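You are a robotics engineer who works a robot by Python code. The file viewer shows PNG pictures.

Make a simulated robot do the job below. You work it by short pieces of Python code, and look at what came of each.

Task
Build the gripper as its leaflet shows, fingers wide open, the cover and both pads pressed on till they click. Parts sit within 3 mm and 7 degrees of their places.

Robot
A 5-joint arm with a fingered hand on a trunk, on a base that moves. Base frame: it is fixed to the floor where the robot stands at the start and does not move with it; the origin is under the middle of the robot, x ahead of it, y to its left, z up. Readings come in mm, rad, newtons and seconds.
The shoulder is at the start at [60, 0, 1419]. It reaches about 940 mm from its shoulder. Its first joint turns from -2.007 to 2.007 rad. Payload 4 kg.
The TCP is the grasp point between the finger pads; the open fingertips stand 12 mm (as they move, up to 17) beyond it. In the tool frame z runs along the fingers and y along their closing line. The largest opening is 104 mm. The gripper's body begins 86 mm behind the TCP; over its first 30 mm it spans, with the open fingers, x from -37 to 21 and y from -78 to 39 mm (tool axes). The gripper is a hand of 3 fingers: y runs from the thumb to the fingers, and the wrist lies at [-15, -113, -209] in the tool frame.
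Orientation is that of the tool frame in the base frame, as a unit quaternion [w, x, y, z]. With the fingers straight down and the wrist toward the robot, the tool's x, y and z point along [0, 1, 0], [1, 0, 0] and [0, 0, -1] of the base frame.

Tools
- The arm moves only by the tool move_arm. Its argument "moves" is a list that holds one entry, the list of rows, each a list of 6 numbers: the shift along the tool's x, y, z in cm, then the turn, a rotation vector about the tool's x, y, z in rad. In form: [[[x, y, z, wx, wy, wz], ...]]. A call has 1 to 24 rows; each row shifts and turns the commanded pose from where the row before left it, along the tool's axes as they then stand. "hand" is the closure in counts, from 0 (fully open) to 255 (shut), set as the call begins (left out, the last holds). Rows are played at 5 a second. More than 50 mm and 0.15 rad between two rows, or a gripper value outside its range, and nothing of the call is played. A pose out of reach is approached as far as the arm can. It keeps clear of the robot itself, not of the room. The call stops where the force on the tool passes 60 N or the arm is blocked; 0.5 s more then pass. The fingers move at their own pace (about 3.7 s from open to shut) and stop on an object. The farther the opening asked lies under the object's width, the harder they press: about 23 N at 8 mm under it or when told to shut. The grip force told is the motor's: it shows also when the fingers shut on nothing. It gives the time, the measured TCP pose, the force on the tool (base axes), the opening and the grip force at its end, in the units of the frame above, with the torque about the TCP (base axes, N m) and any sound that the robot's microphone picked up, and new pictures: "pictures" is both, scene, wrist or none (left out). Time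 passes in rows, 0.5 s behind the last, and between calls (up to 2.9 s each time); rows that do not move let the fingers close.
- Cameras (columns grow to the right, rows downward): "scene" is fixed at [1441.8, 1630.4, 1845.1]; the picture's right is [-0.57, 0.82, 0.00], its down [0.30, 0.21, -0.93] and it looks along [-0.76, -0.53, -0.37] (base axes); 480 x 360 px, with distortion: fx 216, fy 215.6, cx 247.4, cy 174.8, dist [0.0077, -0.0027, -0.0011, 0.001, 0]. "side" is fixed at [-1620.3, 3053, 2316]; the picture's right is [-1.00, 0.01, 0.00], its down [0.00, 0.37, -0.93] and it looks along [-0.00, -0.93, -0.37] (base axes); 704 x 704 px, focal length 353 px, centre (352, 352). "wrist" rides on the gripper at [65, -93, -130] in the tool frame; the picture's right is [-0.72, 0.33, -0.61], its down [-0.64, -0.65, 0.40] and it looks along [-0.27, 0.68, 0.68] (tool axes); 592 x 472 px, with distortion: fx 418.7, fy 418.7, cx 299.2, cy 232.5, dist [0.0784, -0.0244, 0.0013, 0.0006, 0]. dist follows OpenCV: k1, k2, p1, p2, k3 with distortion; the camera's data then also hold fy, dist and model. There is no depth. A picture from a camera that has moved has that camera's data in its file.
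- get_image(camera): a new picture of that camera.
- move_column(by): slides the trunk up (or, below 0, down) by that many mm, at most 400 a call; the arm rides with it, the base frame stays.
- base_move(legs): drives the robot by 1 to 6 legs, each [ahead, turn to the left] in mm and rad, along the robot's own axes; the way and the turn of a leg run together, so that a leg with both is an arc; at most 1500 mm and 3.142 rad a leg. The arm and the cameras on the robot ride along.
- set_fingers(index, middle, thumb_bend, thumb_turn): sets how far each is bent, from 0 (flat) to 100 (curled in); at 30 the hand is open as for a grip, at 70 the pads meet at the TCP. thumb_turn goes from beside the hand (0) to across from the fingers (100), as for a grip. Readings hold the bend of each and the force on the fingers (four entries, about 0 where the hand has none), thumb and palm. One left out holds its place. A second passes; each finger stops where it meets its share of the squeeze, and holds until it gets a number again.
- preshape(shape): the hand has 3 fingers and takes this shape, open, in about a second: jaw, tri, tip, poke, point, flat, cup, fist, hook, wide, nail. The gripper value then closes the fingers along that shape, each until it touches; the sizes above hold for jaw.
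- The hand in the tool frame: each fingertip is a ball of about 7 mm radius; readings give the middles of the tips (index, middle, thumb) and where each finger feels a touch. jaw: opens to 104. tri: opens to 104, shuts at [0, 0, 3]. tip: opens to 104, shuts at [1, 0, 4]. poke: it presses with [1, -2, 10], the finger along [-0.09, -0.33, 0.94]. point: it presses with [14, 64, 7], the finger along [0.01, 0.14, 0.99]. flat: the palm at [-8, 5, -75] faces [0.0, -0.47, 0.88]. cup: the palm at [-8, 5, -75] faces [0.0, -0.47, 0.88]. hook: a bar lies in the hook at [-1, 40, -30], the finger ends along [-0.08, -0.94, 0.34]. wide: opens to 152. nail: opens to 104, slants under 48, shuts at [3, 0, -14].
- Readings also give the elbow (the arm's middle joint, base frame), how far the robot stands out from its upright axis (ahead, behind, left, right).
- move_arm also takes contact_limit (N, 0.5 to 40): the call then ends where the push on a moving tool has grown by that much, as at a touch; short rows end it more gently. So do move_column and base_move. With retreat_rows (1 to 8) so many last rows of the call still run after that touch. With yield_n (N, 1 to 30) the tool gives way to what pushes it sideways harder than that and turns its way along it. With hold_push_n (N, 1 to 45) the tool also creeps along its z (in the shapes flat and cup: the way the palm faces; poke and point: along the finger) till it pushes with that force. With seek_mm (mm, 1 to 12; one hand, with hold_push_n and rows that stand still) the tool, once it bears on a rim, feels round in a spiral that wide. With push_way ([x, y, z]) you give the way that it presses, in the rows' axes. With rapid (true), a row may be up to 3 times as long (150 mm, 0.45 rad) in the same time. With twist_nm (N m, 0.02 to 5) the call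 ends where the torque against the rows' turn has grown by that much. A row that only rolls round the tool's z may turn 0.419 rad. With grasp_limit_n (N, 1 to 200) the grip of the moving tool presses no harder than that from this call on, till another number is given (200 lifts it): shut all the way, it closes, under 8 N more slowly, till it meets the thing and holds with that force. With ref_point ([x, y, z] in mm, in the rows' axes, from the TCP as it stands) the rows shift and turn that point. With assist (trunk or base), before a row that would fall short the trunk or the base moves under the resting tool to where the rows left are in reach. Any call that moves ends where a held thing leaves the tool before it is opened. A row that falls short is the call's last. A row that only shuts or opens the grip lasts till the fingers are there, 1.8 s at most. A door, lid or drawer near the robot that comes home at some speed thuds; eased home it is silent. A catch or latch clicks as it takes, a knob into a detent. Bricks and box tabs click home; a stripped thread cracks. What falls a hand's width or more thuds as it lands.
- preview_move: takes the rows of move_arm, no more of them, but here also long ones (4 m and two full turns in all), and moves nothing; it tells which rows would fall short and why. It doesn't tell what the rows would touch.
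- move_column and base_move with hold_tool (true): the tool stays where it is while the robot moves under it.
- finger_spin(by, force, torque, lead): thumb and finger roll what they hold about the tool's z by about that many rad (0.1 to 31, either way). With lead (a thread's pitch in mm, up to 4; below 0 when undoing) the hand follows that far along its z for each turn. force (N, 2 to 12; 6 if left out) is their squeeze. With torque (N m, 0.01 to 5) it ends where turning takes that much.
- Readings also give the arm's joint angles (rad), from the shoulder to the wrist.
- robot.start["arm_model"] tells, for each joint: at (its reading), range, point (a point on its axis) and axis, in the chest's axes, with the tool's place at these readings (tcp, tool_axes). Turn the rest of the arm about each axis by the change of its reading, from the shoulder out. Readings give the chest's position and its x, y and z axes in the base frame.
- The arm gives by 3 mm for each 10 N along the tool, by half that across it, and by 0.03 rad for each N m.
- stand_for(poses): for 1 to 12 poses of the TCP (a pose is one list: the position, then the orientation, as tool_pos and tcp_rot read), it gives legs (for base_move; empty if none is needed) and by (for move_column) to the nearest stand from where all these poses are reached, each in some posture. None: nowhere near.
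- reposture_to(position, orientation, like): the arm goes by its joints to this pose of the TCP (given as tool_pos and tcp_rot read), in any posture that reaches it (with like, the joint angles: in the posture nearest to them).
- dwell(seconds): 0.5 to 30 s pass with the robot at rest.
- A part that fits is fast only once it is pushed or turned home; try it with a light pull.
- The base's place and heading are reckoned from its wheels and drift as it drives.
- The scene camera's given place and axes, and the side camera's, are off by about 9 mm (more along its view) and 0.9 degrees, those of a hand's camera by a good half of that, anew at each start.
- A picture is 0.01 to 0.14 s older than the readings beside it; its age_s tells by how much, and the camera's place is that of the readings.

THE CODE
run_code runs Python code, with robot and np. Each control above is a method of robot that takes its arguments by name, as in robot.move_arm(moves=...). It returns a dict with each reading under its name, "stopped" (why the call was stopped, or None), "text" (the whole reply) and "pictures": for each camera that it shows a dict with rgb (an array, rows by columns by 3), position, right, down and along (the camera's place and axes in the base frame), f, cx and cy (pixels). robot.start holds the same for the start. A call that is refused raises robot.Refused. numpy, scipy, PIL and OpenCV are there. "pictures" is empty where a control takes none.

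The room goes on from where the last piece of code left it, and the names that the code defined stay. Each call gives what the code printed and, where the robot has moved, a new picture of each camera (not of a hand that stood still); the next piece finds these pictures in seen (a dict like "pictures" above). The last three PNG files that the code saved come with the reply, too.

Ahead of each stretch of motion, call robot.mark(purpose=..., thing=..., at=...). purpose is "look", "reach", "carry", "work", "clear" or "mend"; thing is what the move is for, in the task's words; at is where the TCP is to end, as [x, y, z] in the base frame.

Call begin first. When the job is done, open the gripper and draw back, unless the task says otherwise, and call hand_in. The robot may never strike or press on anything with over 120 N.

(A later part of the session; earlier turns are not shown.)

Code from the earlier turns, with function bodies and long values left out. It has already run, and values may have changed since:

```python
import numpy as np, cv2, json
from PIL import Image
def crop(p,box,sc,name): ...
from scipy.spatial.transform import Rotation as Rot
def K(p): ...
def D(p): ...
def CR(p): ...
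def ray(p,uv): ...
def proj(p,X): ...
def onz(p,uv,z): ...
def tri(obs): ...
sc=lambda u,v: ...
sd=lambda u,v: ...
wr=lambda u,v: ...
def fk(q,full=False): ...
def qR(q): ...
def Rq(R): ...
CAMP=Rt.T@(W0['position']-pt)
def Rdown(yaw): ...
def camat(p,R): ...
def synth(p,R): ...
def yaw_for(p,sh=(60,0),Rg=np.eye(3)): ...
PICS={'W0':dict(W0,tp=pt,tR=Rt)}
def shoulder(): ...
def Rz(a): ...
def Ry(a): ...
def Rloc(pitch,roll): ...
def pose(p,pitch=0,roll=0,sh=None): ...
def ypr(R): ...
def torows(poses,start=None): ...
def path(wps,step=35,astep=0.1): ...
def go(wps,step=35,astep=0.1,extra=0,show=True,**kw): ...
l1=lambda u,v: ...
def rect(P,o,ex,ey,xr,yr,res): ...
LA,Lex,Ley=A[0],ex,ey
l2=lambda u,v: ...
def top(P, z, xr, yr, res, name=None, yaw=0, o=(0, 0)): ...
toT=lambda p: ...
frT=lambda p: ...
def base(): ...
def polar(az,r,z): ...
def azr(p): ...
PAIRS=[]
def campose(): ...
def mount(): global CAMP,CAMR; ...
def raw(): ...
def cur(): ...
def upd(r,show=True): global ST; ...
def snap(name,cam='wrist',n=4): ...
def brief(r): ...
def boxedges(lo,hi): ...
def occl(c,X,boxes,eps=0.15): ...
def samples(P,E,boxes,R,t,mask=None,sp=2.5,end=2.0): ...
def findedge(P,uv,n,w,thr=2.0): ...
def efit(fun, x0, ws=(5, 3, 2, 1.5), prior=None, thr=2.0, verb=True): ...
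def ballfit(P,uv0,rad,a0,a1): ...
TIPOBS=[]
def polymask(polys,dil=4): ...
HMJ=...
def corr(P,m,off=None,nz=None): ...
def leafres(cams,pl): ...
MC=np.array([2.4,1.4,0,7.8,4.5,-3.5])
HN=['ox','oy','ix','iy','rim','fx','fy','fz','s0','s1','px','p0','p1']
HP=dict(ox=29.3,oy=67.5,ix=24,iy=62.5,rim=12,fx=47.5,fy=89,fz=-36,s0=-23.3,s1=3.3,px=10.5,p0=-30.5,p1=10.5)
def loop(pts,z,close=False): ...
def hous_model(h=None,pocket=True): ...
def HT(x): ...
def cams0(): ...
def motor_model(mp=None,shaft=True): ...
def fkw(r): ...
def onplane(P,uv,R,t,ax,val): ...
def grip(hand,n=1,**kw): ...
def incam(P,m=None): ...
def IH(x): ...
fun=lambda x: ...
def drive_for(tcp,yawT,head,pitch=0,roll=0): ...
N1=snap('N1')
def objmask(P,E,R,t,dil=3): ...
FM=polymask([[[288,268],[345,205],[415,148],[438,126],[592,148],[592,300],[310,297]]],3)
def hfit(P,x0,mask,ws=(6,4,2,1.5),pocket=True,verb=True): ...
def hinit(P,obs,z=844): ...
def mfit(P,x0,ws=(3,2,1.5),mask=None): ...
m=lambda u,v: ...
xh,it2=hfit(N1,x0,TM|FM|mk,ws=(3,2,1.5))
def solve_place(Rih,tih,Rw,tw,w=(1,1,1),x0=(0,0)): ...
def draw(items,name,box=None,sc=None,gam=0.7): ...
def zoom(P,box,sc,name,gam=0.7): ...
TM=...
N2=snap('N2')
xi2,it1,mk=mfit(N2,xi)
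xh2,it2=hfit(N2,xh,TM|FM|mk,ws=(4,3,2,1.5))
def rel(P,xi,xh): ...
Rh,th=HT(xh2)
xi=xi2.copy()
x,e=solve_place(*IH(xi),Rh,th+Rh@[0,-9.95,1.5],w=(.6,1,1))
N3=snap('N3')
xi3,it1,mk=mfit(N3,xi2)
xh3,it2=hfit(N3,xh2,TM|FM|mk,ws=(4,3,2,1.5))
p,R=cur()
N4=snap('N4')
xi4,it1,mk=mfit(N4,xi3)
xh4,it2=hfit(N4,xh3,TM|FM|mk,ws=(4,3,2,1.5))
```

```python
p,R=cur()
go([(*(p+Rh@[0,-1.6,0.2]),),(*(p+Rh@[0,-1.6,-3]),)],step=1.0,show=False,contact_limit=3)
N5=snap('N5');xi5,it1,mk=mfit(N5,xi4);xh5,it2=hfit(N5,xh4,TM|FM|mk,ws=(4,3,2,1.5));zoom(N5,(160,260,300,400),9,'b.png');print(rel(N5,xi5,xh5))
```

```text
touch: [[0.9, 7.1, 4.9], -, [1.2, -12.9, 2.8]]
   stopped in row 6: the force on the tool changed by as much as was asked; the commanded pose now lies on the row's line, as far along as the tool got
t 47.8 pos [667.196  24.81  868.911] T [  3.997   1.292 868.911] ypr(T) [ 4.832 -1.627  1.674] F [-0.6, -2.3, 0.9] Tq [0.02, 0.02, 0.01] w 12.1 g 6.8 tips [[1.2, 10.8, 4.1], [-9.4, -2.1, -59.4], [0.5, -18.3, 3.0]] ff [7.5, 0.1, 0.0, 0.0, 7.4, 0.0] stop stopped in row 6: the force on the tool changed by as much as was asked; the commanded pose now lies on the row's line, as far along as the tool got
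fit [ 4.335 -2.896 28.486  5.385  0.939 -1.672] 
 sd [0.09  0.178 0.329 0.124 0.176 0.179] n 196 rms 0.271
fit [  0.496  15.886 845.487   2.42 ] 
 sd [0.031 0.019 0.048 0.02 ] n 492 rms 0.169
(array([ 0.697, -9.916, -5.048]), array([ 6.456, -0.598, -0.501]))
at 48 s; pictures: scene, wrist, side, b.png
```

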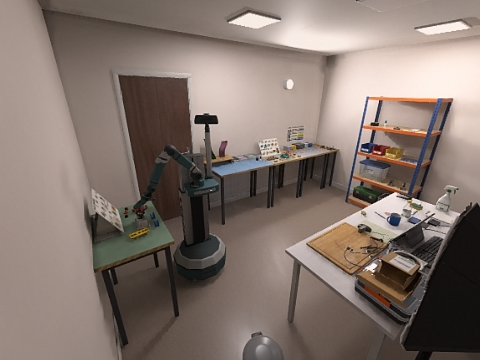

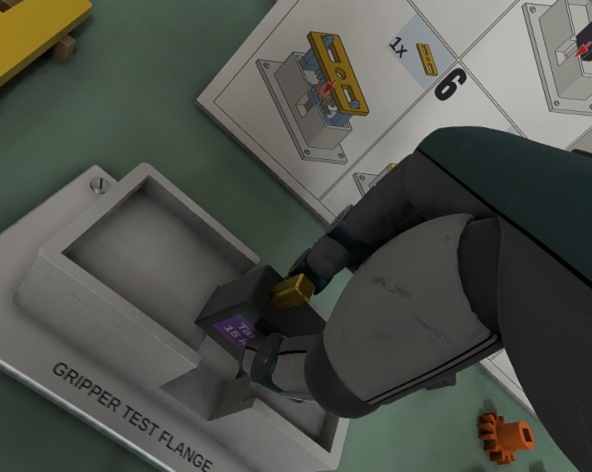

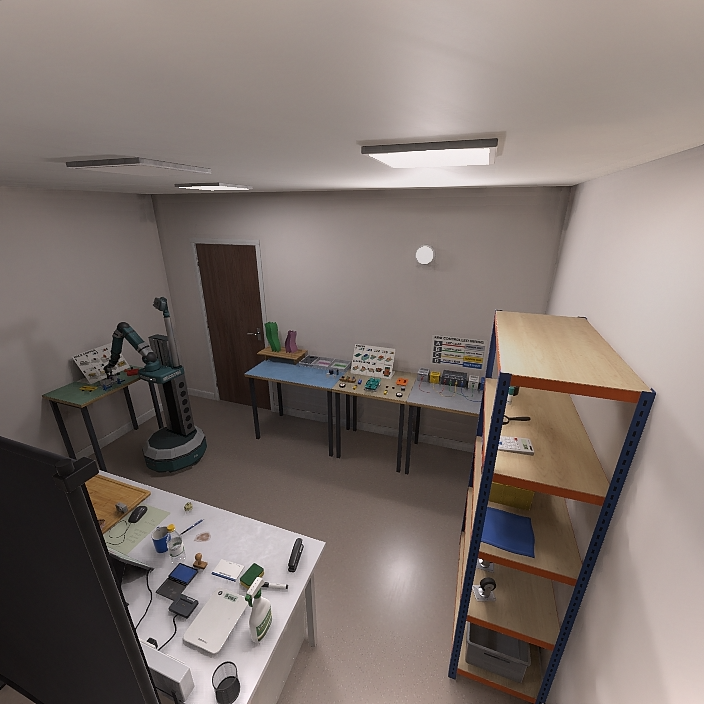

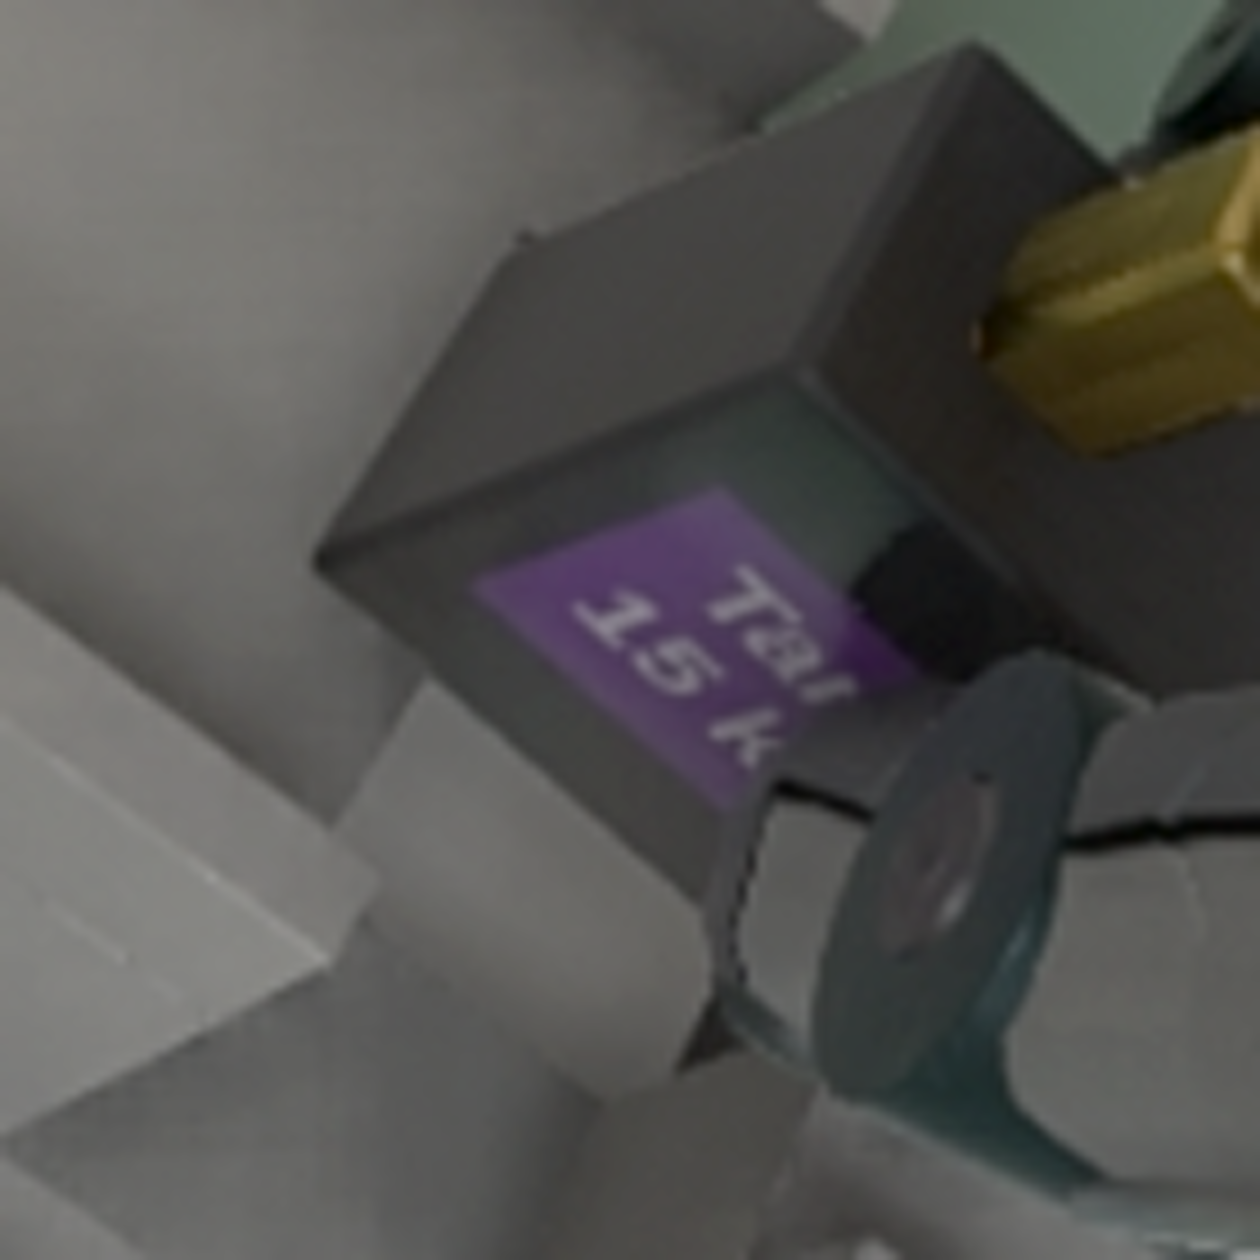

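```python
p,R=cur()
go([(*(p+Rh@[0.3,-0.2,1.2]),),(*(p+Rh@[1.0,-0.8,1.2]),),(*(p+Rh@[1.0,-0.8,-1.5]),)],step=1.3,show=False)
N6=snap('N6');xi6,it1,mk=mfit(N6,xi5);xh6,it2=hfit(N6,xh4,TM|FM|mk,ws=(4,3,2,1.5));zoom(N6,(160,260,300,400),9,'b.png');print(rel(N6,xi6,xh6))
```

```text
touch: [[0.9, 7.4, 4.9], -, [0.8, -13.1, 3.2]]
t 49.1 pos [667.973  24.329 866.485] T [  4.894   1.113 866.485] ypr(T) [ 4.844 -1.575  1.589] F [0.3, 0.7, -0.6] Tq [-0.03, 0.01, 0.01] w 12.0 g 7.0 tips [[1.2, 10.8, 4.1], [-9.4, -2.1, -59.4], [0.5, -18.3, 3.0]] ff [7.2, 0.0, 0.0, 0.0, 7.3, 0.0] stop None
fit [ 4.169 -3.936 27.051  3.292  0.242 -2.399] 
 sd [0.111 0.257 0.486 0.176 0.232 0.263] n 175 rms 0.304
fit [  0.459  15.687 844.041   2.506] 
 sd [0.03  0.019 0.047 0.02 ] n 490 rms 0.165
(array([  0.51 , -10.18 ,  -4.628]), array([ 4.325, -1.261, -1.272]))
at 49 s; pictures: scene, wrist, side, b.png
```

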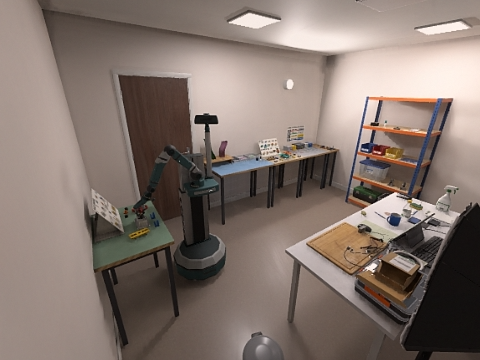

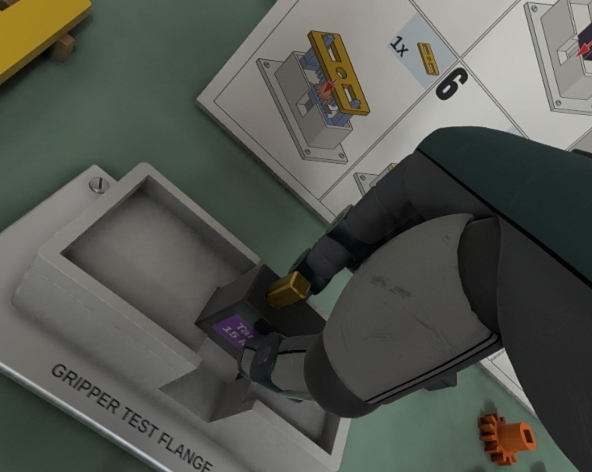

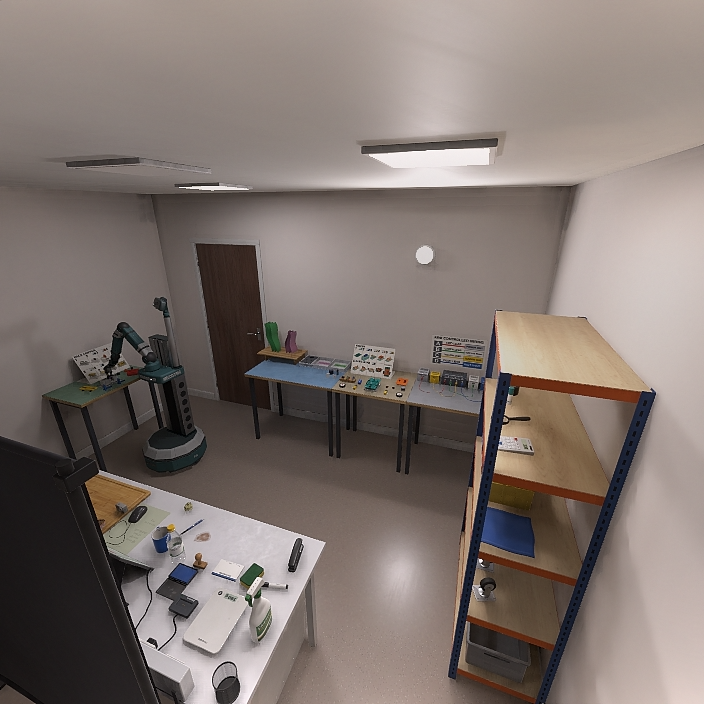

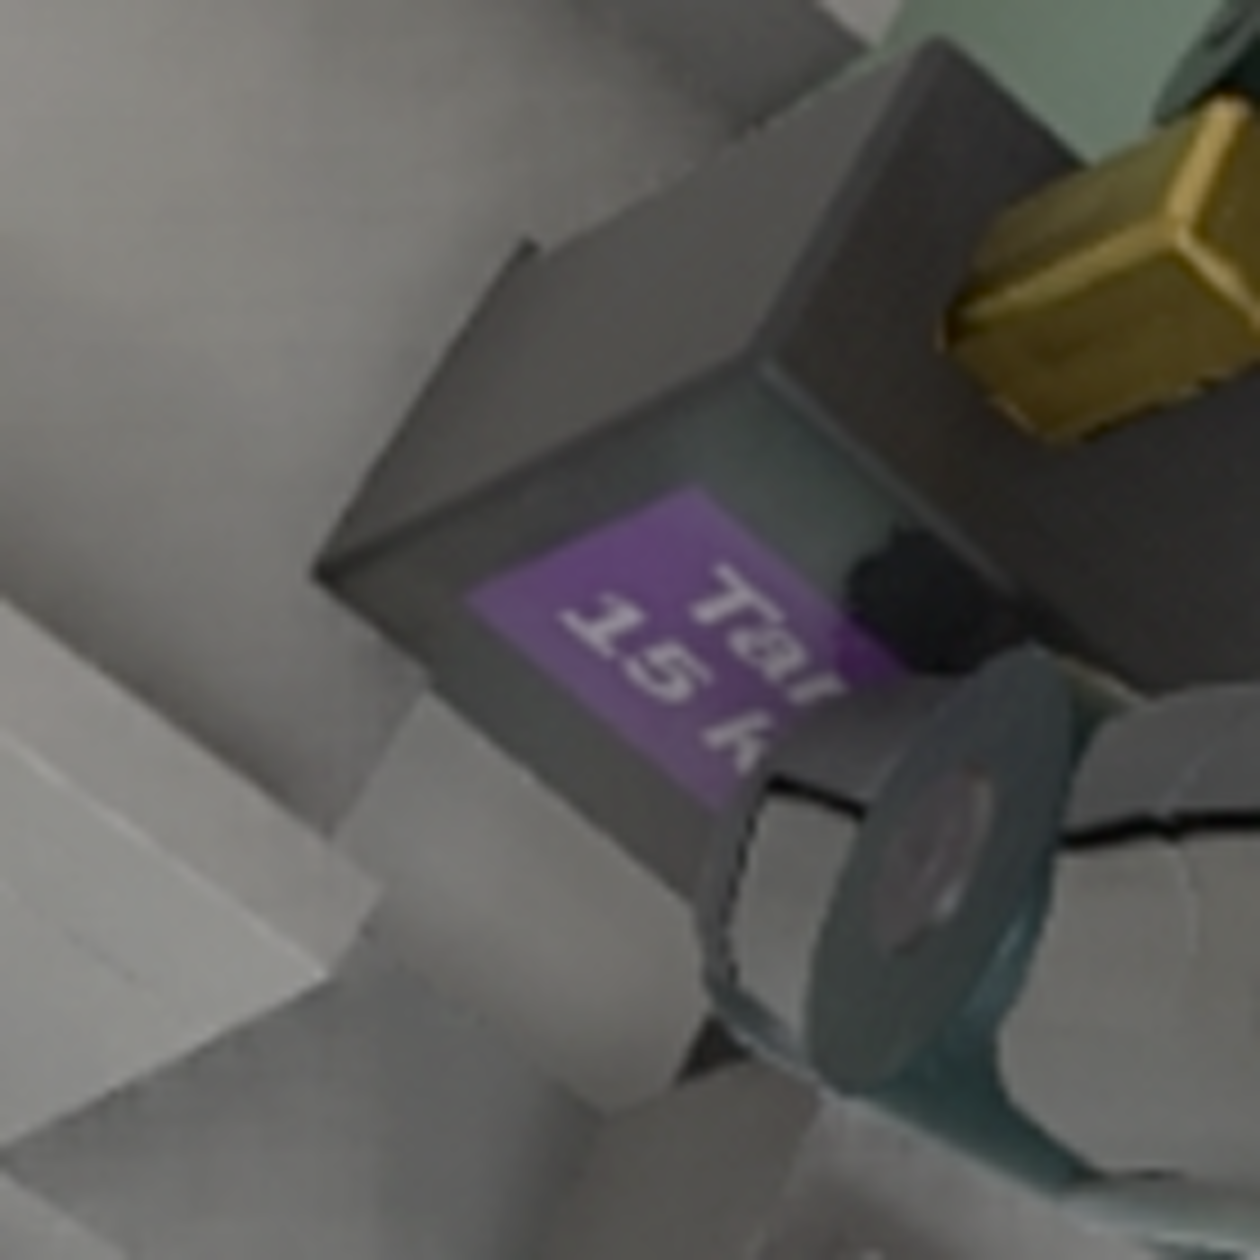

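```python
p,R=cur()
go([(*(p+Rh@[0.1,1.9,-4]),np.radians(-1.3),np.radians(0.3),1.5),(*(p+Rh@[0.1,2.2,-36]),np.radians(-1.3),np.radians(0.3),2.5)],show=False,contact_limit=5)
N7=snap('N7');xh7,it2=hfit(N7,xh4,TM|FM|mk,ws=(4,3,2,1.5),pocket=False);zoom(N7,(180,220,380,420),6,'b.png')
```

```text
touch: [[1.6, 5.7, 4.5], -, [1.0, -14.2, 3.4]]
   stopped in row 16: the force on the tool changed by as much as was asked; the commanded pose now lies on the row's line, as far along as the tool got
t 53.0 pos [668.627  26.236 835.276] T [  4.838   3.129 835.276] ypr(T) [ 5.047 -1.367  0.41 ] F [0.1, 0.2, 2.6] Tq [0.01, -0.01, -0.01] w 12.1 g 6.9 tips [[1.2, 10.8, 4.1], [-9.4, -2.1, -59.4], [0.5, -18.3, 3.0]] ff [7.5, 0.0, 0.1, 0.0, 7.9, 0.1] stop stopped in row 16: the force on the tool changed by as much as was asked; the commanded pose now lies on the row's line, as far along as the tool got
fit [  0.569  16.387 845.005   2.55 ] 
 sd [0.03  0.017 0.034 0.019] n 452 rms 0.175
at 53 s; pictures: scene, wrist, side, b.png
```

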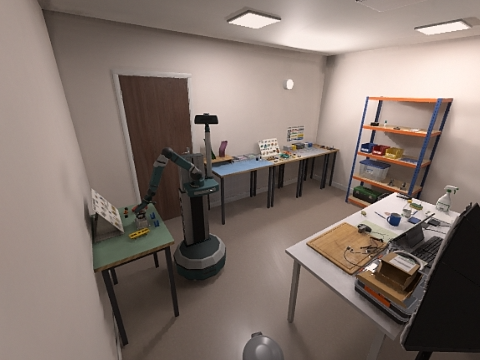

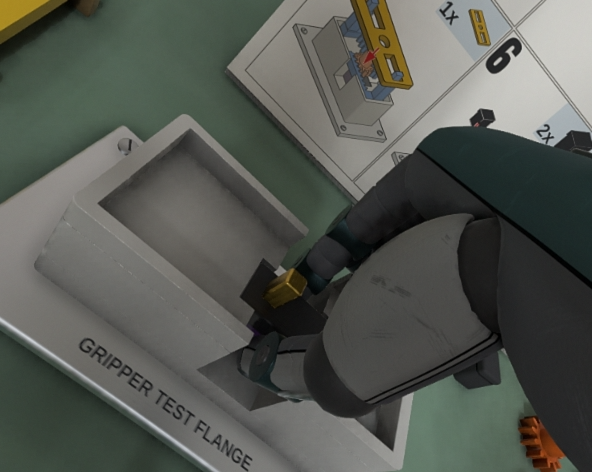

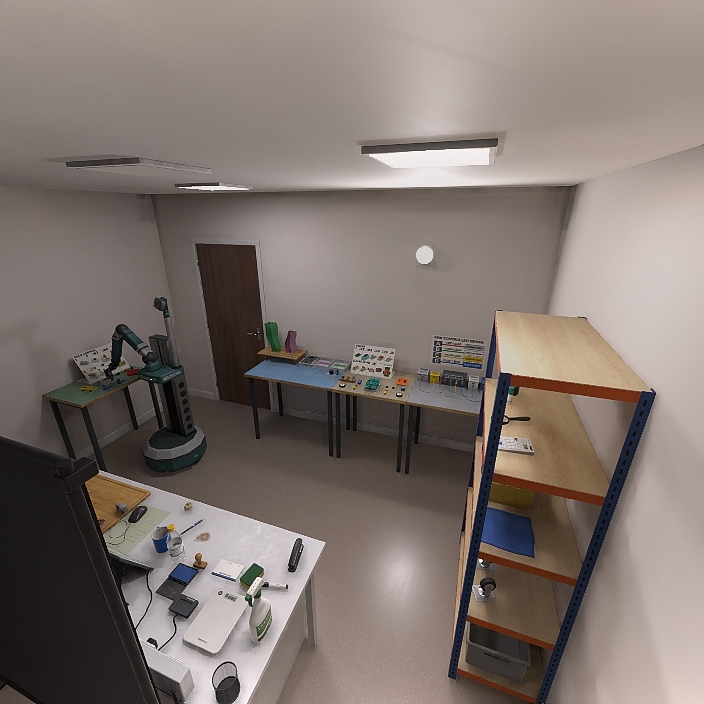

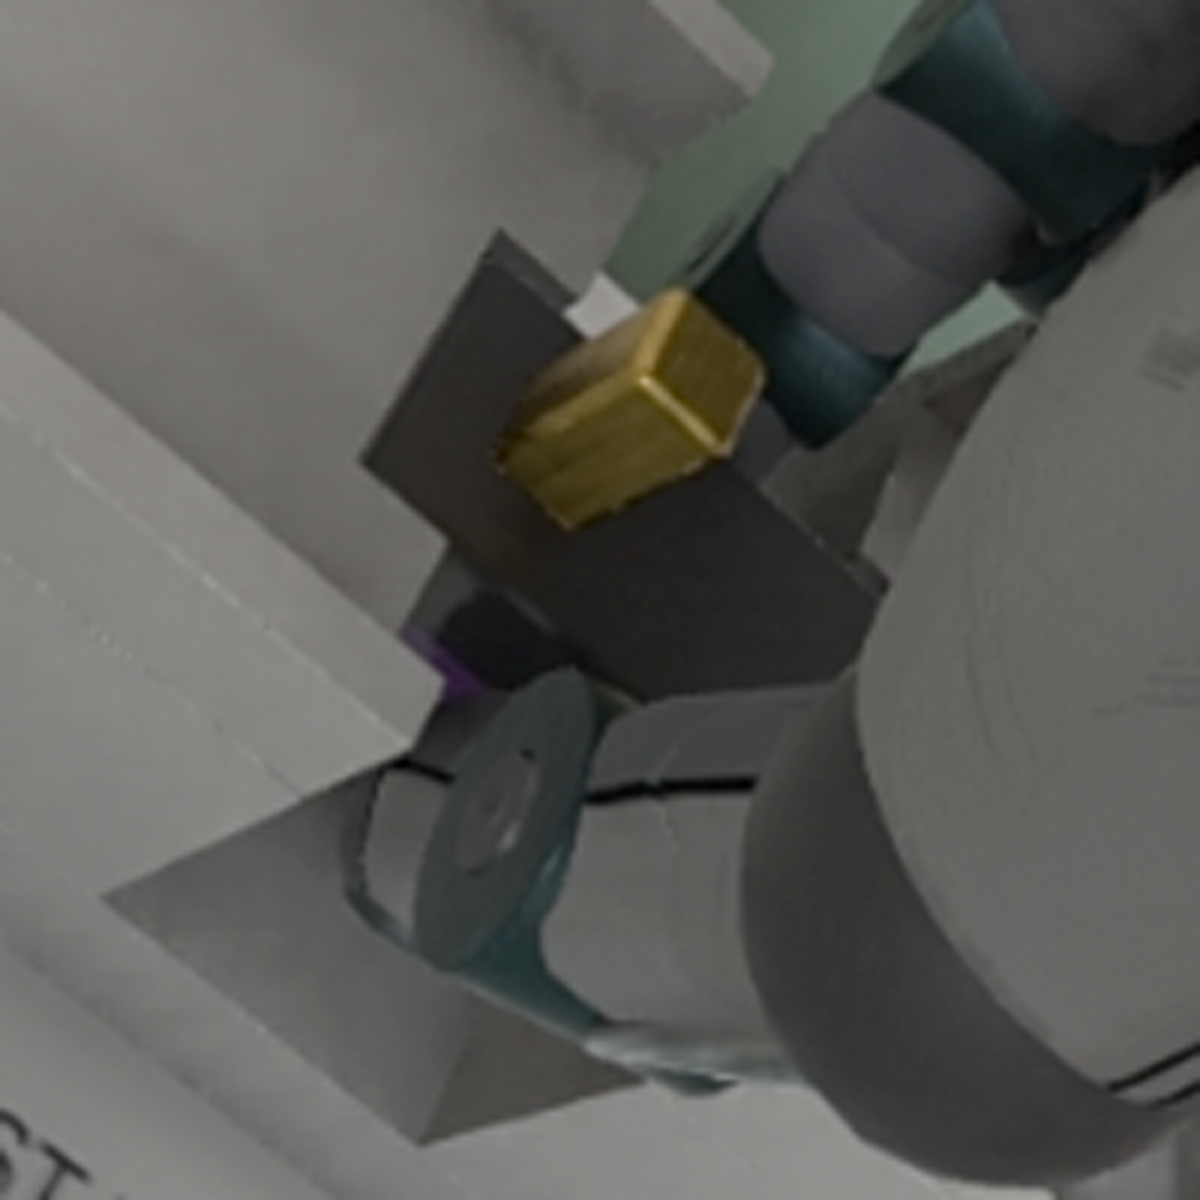

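```python
p,R=cur();up=frT([-25,-25,935])
robot.mark(purpose='clear',thing='motor',at=[float(v) for v in up])
rows=[[0]*6]*2+torows(path([(*(p+[0,0,42]),np.radians(-1),0,12),(*up,0,0,25)]))
r=upd(robot.move_arm(moves=[rows],hand=155),False);brief(r)
N8=snap('N8');crop(N8,(0,0,592,472),2.5,'a.png')
```

```text
t 56.1 pos [630.641  11.96  933.005] T [-25.743 -23.546 933.005] ypr(T) [ 2.284 -0.081 -0.09 ] F [-0.1, -0.2, 0.4] Tq [0.06, -0.01, 0.0] w 39.2 g 0.0 tips [[0.0, 27.4, 4.0], [-8.3, -4.3, -48.1], [0.3, -27.9, 3.6]] ff [0.1, 0.1, 0.0, 0.1, 0.1, 0.0] stop None
at 56 s; pictures: scene, wrist, side, a.png
```

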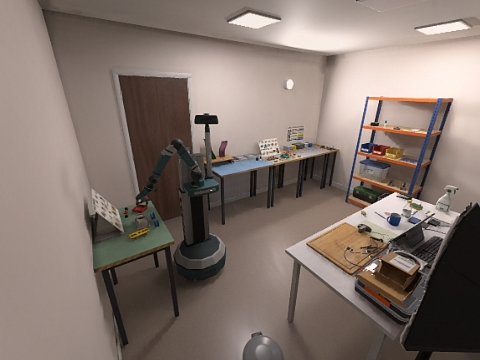

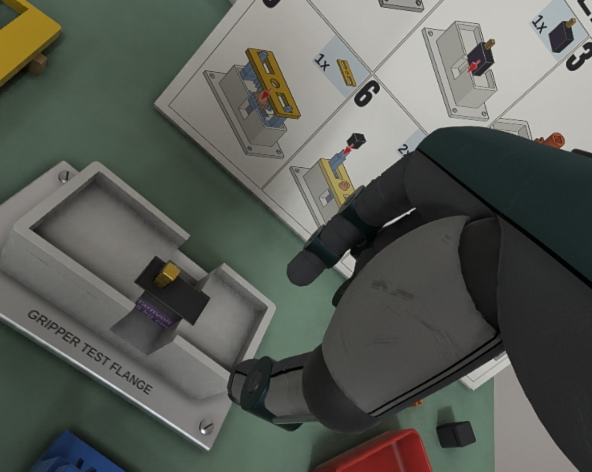

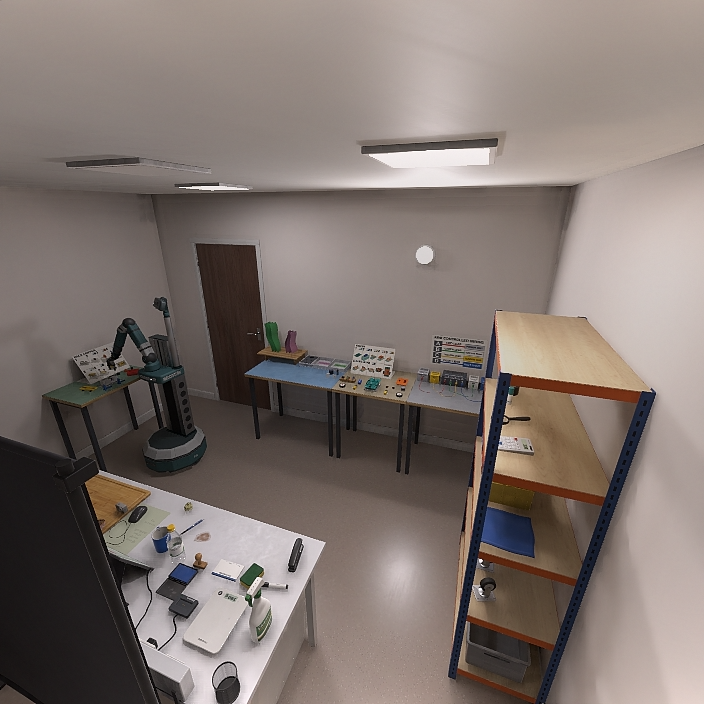

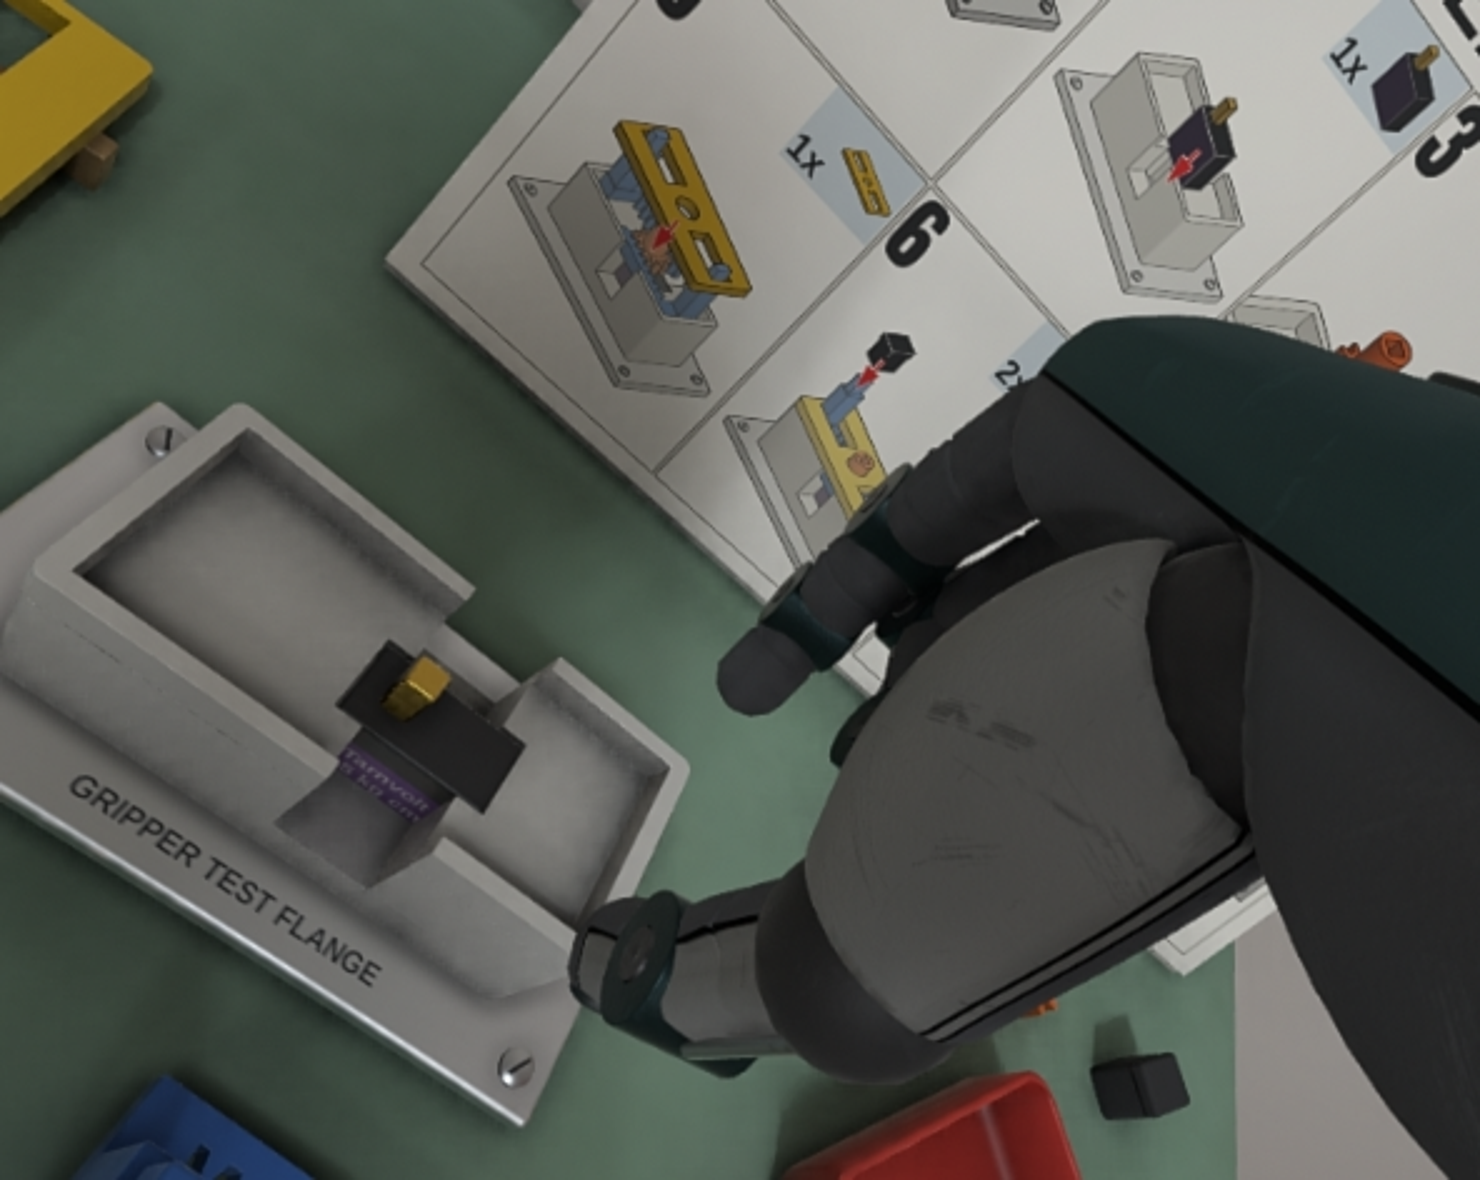

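```python
mount();print(CAMP,len(PAIRS));CT=camat(np.zeros(3),np.eye(3))
N8['mask']=polymask([HMJ,[[286,268],[365,182],[420,150],[380,240],[303,288]],[[226,385],[240,360],[310,350],[320,440],[285,435],[230,402]],[[152,280],[170,259],[182,271],[162,290]]],3)
for P in(N1,N2,N3,N4,N6): P['mask']=TM|FM|mk
N7['mask']=TM|FM|polymask([[[260,297],[292,266],[309,282],[275,310]]])
VS=[('L1',0),('L2',0),('N1',1),('N2',1),('N4',1),('N7',1),('N8',1)]
def fun(x):
    hm=hous_model(dict(zip(HN,x[13:26])))
    return [(corr(PICS[k],x[:6],None,x[26+6*i:32+6*i]),*hm,*HT([x[7+3*j],x[8+3*j],x[6],x[9+3*j]])) for i,(k,j) in enumerate(VS)]
x0=np.r_[MC,844.4,1.85,-5.53,.24,1.0,15.5,2.48,[HP[k] for k in HN],np.zeros(6*len(VS))]
x0[26+6*3]=-1;x0[26+6*5:26+6*5+3]=[.4,-.9,-.6]
def prior(x):
    ct=corr(CT,x[:6])
    return np.r_[np.concatenate([proj(ct,t)[0]-c for t,c in TIPOBS])/1.0,x[:3]/4,x[3:6]/8,(x[13:26]-x0[13:26])/5,x[26:]/np.tile([.6]*3+[1.]*3,len(VS))]*0.6
import time;t0=time.time()
xb=efit(fun,x0,ws=(3,2,1.5),prior=prior,verb=False);print(time.time()-t0,xb[:13],dict(zip(HN,xb[13:26].round(2))),xb[26:].reshape(-1,6))
draw(fun(xb)[-1:],'a.png')
```

```text
[  65.68   -93.18  -130.002] 21
2.8677778244018555 [  3.256   0.843  -0.505   4.726   1.538  -4.078 844.868   0.933  -5.721   0.235   0.69   15.529   2.441] {'ox': np.float64(28.99), 'oy': np.float64(67.78), 'ix': np.float64(24.46), 'iy': np.float64(62.4), 'rim': np.float64(10.42), 'fx': np.float64(47.59), 'fy': np.float64(89.01), 'fz': np.float64(-37.82), 's0': np.float64(-22.89), 's1': np.float64(3.05), 'px': np.float64(10.41), 'p0': np.float64(-30.3), 'p1': np.float64(10.41)} [[-0.044 -0.076 -0.319 -0.16   0.215 -0.006]
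 [ 0.044  0.076 -0.148  0.26   0.618  0.02 ]
 [ 0.862  0.235  0.115  0.109  0.025  0.145]
 [-0.666  0.715  0.538  0.139  0.601  0.471]
 [ 0.509  0.073  0.361 -0.068  0.104 -0.18 ]
 [ 0.004 -0.802 -0.779  0.279 -1.139 -0.543]
 [-0.708 -0.221  0.234 -0.736 -0.349  0.203]]
a.png (0, 143, 291, 393) 4
at 56 s; pictures: a.png
```

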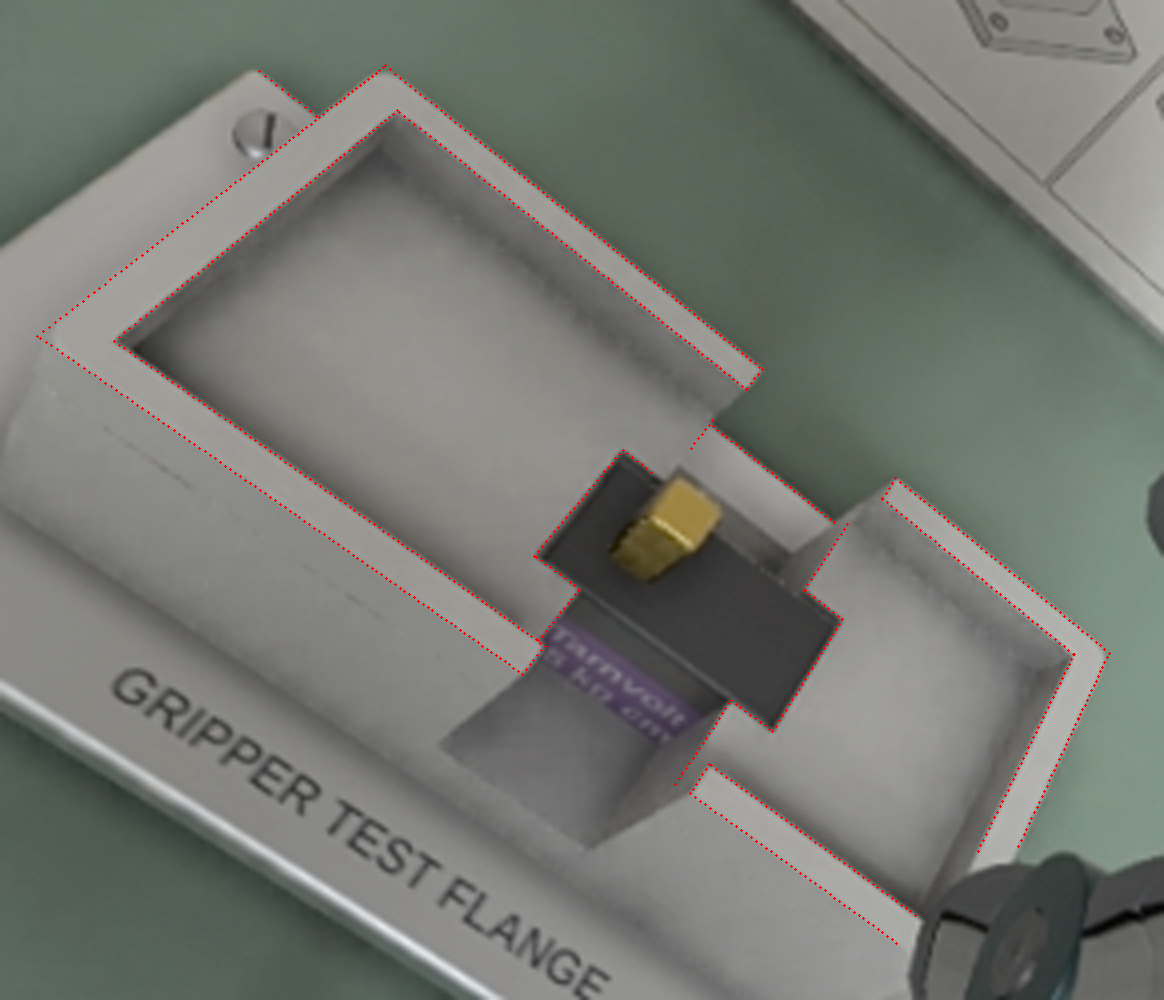

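```python
MC=xb[:6].copy();HP.update(dict(zip(HN,xb[13:26])));ZF=xb[6]
def inH(c,R,t):
    C=CR(c)@R;return dict(c,position=R.T@(c['position']-t),right=C[0],down=C[1],along=C[2])
HC={k:inH(it[0],it[3],it[4]) for (k,j),it in zip(VS,fun(xb))}
HC['W0']=inH(corr(PICS['W0'],MC),*HT([xb[7],xb[8],ZF,xb[9]]))
XH=np.array([xb[10],xb[11],ZF,xb[12]])
m=lambda u,v:(u/2.5-.3,v/2.5-.3)
print('pinion top',tri([(HC['L1'],m(677,872)),(HC['L2'],m(987,1089)),(HC['N1'],m(1172,1092)),(HC['W0'],(540/3.5-.36,588/3.5-.36))]))
def PT4(x): return Rz(np.radians(x[3])),np.array(x[:3],float)
def shaft_model(sw=3.85,h=15):
    b=((-sw,-sw,0),(sw,sw,h));return [e for e in boxedges(*b) if max(e[0][2],e[1][2])>1],[b]
nm=lambda c:dict(c,mask=None)
fun=lambda x:[(nm(HC[k]),*shaft_model(x[4],x[2]),*PT4([x[0],x[1],0,x[3]])) for k in('N7','N8')]
xs=efit(fun,[0,0,14.5,0,3.85],ws=(3,2,1.5));draw(fun(xs)[1:],'a.png')
ims=[]
for k in['L1','L2','N1','N2']:
    ims.append(rect(HC[k],[87,-241,-17],np.array([0,-1.,0]),np.array([-1.,0,0]),(-35,15),(-15,35),10))
Image.fromarray((255*(np.vstack([np.hstack(ims[:2]),np.hstack(ims[2:])])/255.)**.7).astype(np.uint8)).save('b.png')
ims=[]
for k in['L1','N8']:
    ims.append(rect(HC[k],[0,0,-18],np.array([0,-1.,0]),np.array([-1.,0,0]),(120,350),(-150,60),4))
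Image.fromarray((255*(np.hstack(ims)/255.)**.7).astype(np.uint8)).save('c.png')
print('tray corner',tri([(HC['L1'],m(588,960)),(HC['N8'],m(1035,1073))]))
```

```text
pinion top (array([  90.509, -244.619,  -17.591]), [0.3, 0.1, 0.5, 0.8])
fit [ 0.316 -0.454 13.849 -3.82   3.783] 
 sd [0.272 0.124 0.343 0.704 0.04 ] n 77 rms 0.298
a.png (136, 246, 195, 303) 12
tray corner (array([  40.611, -231.519,  -15.327]), [0.0, 0.0])
at 56 s; pictures: a.png, b.png, c.png
```

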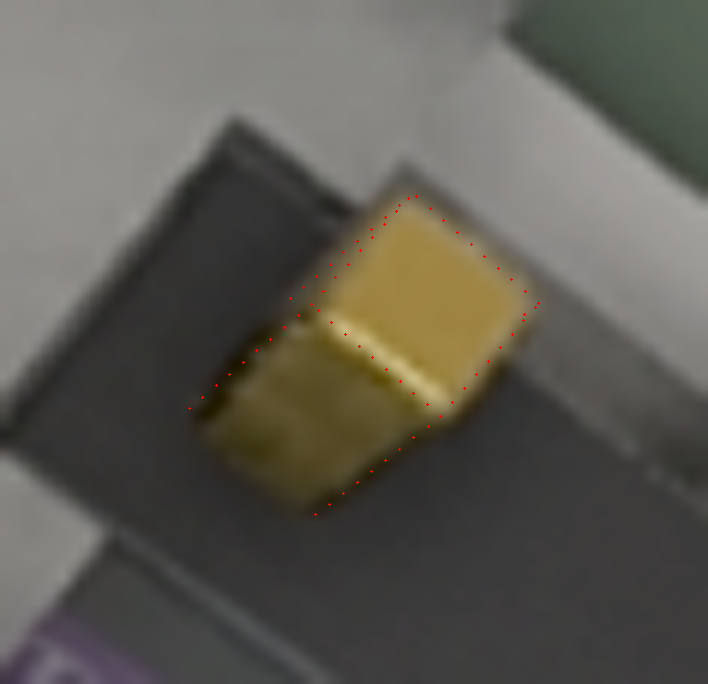

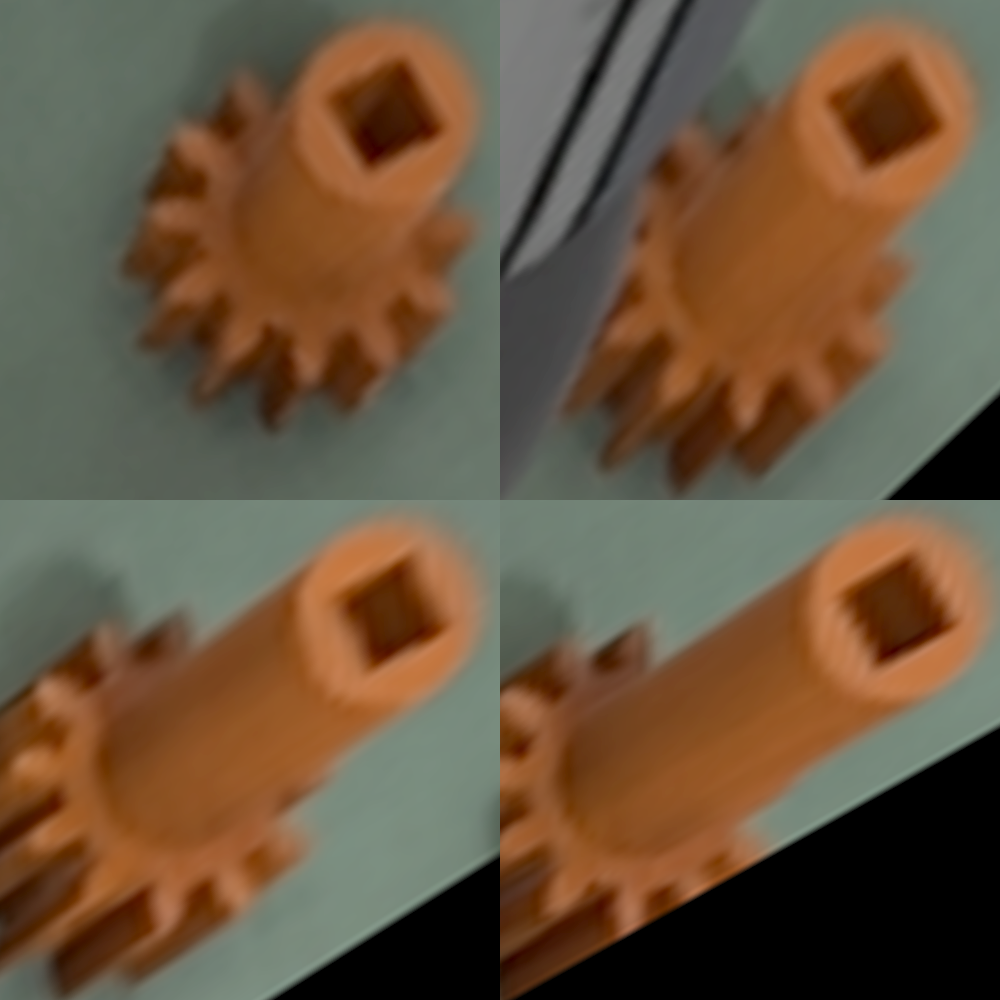

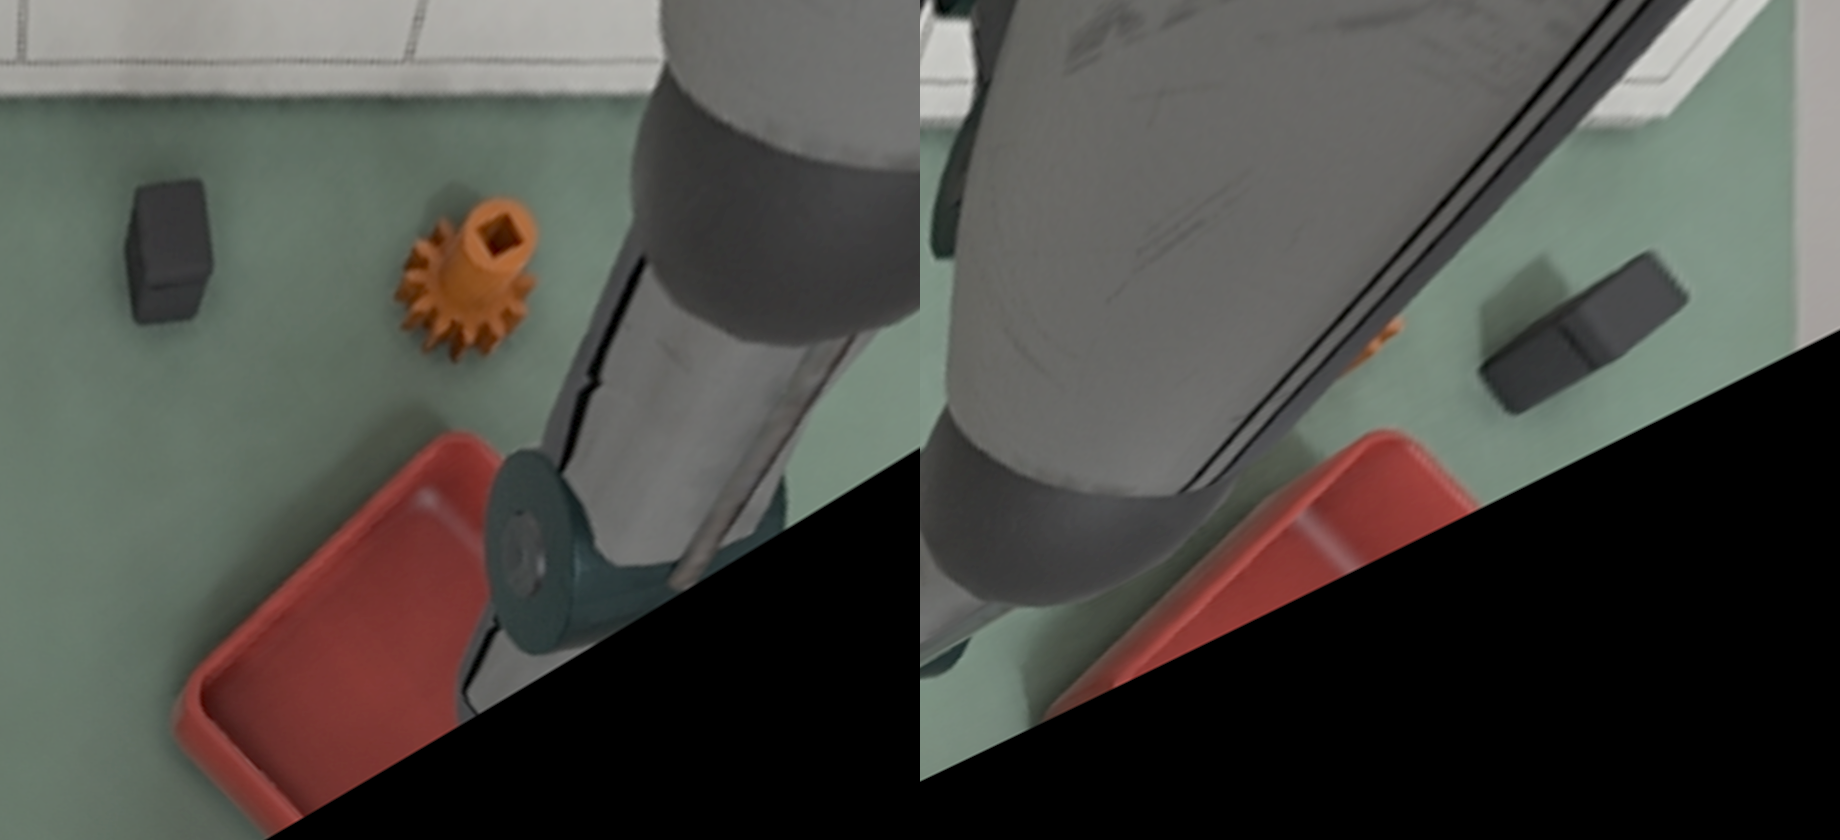

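```python
PP=dict(rh=9.2,H=27,g=8,rt=17,rr=12,wt=.5,wr=2.2,sq=4.3,ph=0)
def circ(r,z,n=36): return loop([(r*np.cos(a),r*np.sin(a)) for a in np.arange(n)*2*np.pi/n],z,True)
def pin_model(P,R,t,pp=None,teeth=True):
    p=PP if pp is None else pp;c=R.T@(P['position']-t);a=np.arctan2(c[1],c[0]);da=np.arccos(p['rh']/np.hypot(c[0],c[1]))
    E=circ(p['rh'],p['H'])+loop([(p['sq']*i,p['sq']*j) for i,j in[(1,1),(-1,1),(-1,-1),(1,-1)]],p['H'],True)
    for sg in(1,-1):
        q=np.array([p['rh']*np.cos(a+sg*da),p['rh']*np.sin(a+sg*da),0]);E.append((q+[0,0,p['g']],q+[0,0,p['H']]))
    if teeth:
      for i in range(12):
        Q=Rz(np.radians(30*i+p['ph']))
        E+=[(Q@u,Q@v) for u,v in loop([(p['rr'],-p['wr']),(p['rt'],-p['wt']),(p['rt'],p['wt']),(p['rr'],p['wr'])],p['g'])]
    return E,[('cyl',p['rh'],0,p['H'])]
_occl=occl
def occl(c,X,boxes,eps=0.15):
    hid=_occl(c,X,[b for b in boxes if len(b)==2],eps);d=X-c
    for b in boxes:
        if len(b)==4:
            _,r,z0,z1=b;A=d[:,0]**2+d[:,1]**2;B=c[0]*d[:,0]+c[1]*d[:,1];C=c[0]**2+c[1]**2-(r-eps)**2;ds=B*B-A*C;sq=np.sqrt(np.maximum(ds,0))
            ta=(z0+eps-c[2])/d[:,2];tb=(z1-eps-c[2])/d[:,2]
            tn=np.maximum((-B-sq)/A,np.minimum(ta,tb));tf=np.minimum((-B+sq)/A,np.maximum(ta,tb));hid|=(ds>0)&(tn<tf)&(tn<1)
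    return hid
PK=list(PP)
def fun(x):
    R,t=PT4(x);return [(nm(HC[k]),*pin_model(HC[k],R,t,dict(zip(PK,x[4:]))),R,t) for k in('L1','N1','N4')]
x0=np.r_[90.5,-244.6,-44.5,31,[PP[k] for k in PK]]
xp=efit(fun,x0,ws=(2,1.5,1.2),prior=lambda x:np.r_[(x[4:]-x0[4:])/2,x[2]-x0[2]]);draw(fun(xp)[:1],'a.png')
r_=lambda u,v:(u/9-.44,345+v/9-.44)
for n,uv,z in[('bar far left',(590,92),-36.5),('bar far right',(1208,1030),-36.5),('root0',(615,316),-36.5),('root1',(665,408),-36.5),('root7',(1055,985),-36.5),('tip1',(578,432),-36.5),('tip8',(1030,1108),-36.5),('near l',(50,425),-36.5),('near r',(165,607),-36.5),('bot l',(20,455),-44.5),('bot r',(140,637),-44.5),
 ('post nl',(178,325),0),('post nr',(283,490),0),('post fl',(470,130),0),('peg nl',(315,280),14),('peg nr',(368,362),14),('peg fl',(530,137),14),('peg fr',(588,228),14)]:
    print(n,onz(HC['L2'],r_(*uv),z))
o=HT([xb[7],xb[8],ZF,xb[9]]);LAh=o[0].T@(LA-o[1]);exh=o[0].T@Lex;eyh=o[0].T@Ley
Image.fromarray((255*(rect(HC['N2'],LAh,exh,eyh,(-205,-95),(-100,0),12)/255.)**.7).astype(np.uint8)).save('b.png')
Image.fromarray((255*(np.hstack([rect(HC['W0'],LAh,exh,eyh,(120,180),(-90,-25),12),rect(HC['L1'],LAh,exh,eyh,(20,80),(-215,-150),12)])/255.)**.7).astype(np.uint8)).save('c.png')
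```

```text
fit [  90.289 -244.26   -44.239   33.839    8.921   27.752    8.293   16.999   12.025    0.049    2.236    4.278    0.221] 
 sd [0.119 0.151 0.411 1.168 0.05  0.419 0.433 0.163 0.916 0.547 0.626 0.12  0.978] n 238 rms 0.214
a.png (229, 320, 293, 385) 12
bar far left [-73.78  -12.486 -36.5  ]
bar far right [-79.038 -90.653 -36.5  ]
root0 [-80.783 -26.087 -36.5  ]
root1 [-81.803 -33.183 -36.5  ]
root7 [-84.464 -80.799 -36.5  ]
tip1 [-86.479 -30.884 -36.5  ]
tip8 [-89.748 -85.592 -36.5  ]
near l [-107.533  -10.49   -36.5  ]
near r [-108.727  -23.94   -36.5  ]
bot l [-108.139  -10.655  -44.5  ]
bot r [-109.163  -24.555  -44.5  ]
post nl [-107.152  -11.437    0.   ]
post nr [-108.114  -22.482    0.   ]
post fl [-90.563 -11.587   0.   ]
peg nl [-104.241  -14.236   14.   ]
peg nr [-104.68   -19.588   14.   ]
peg fl [-92.317 -14.469  14.   ]
peg fr [-92.86  -20.654  14.   ]
at 56 s; pictures: a.png, b.png, c.png
```

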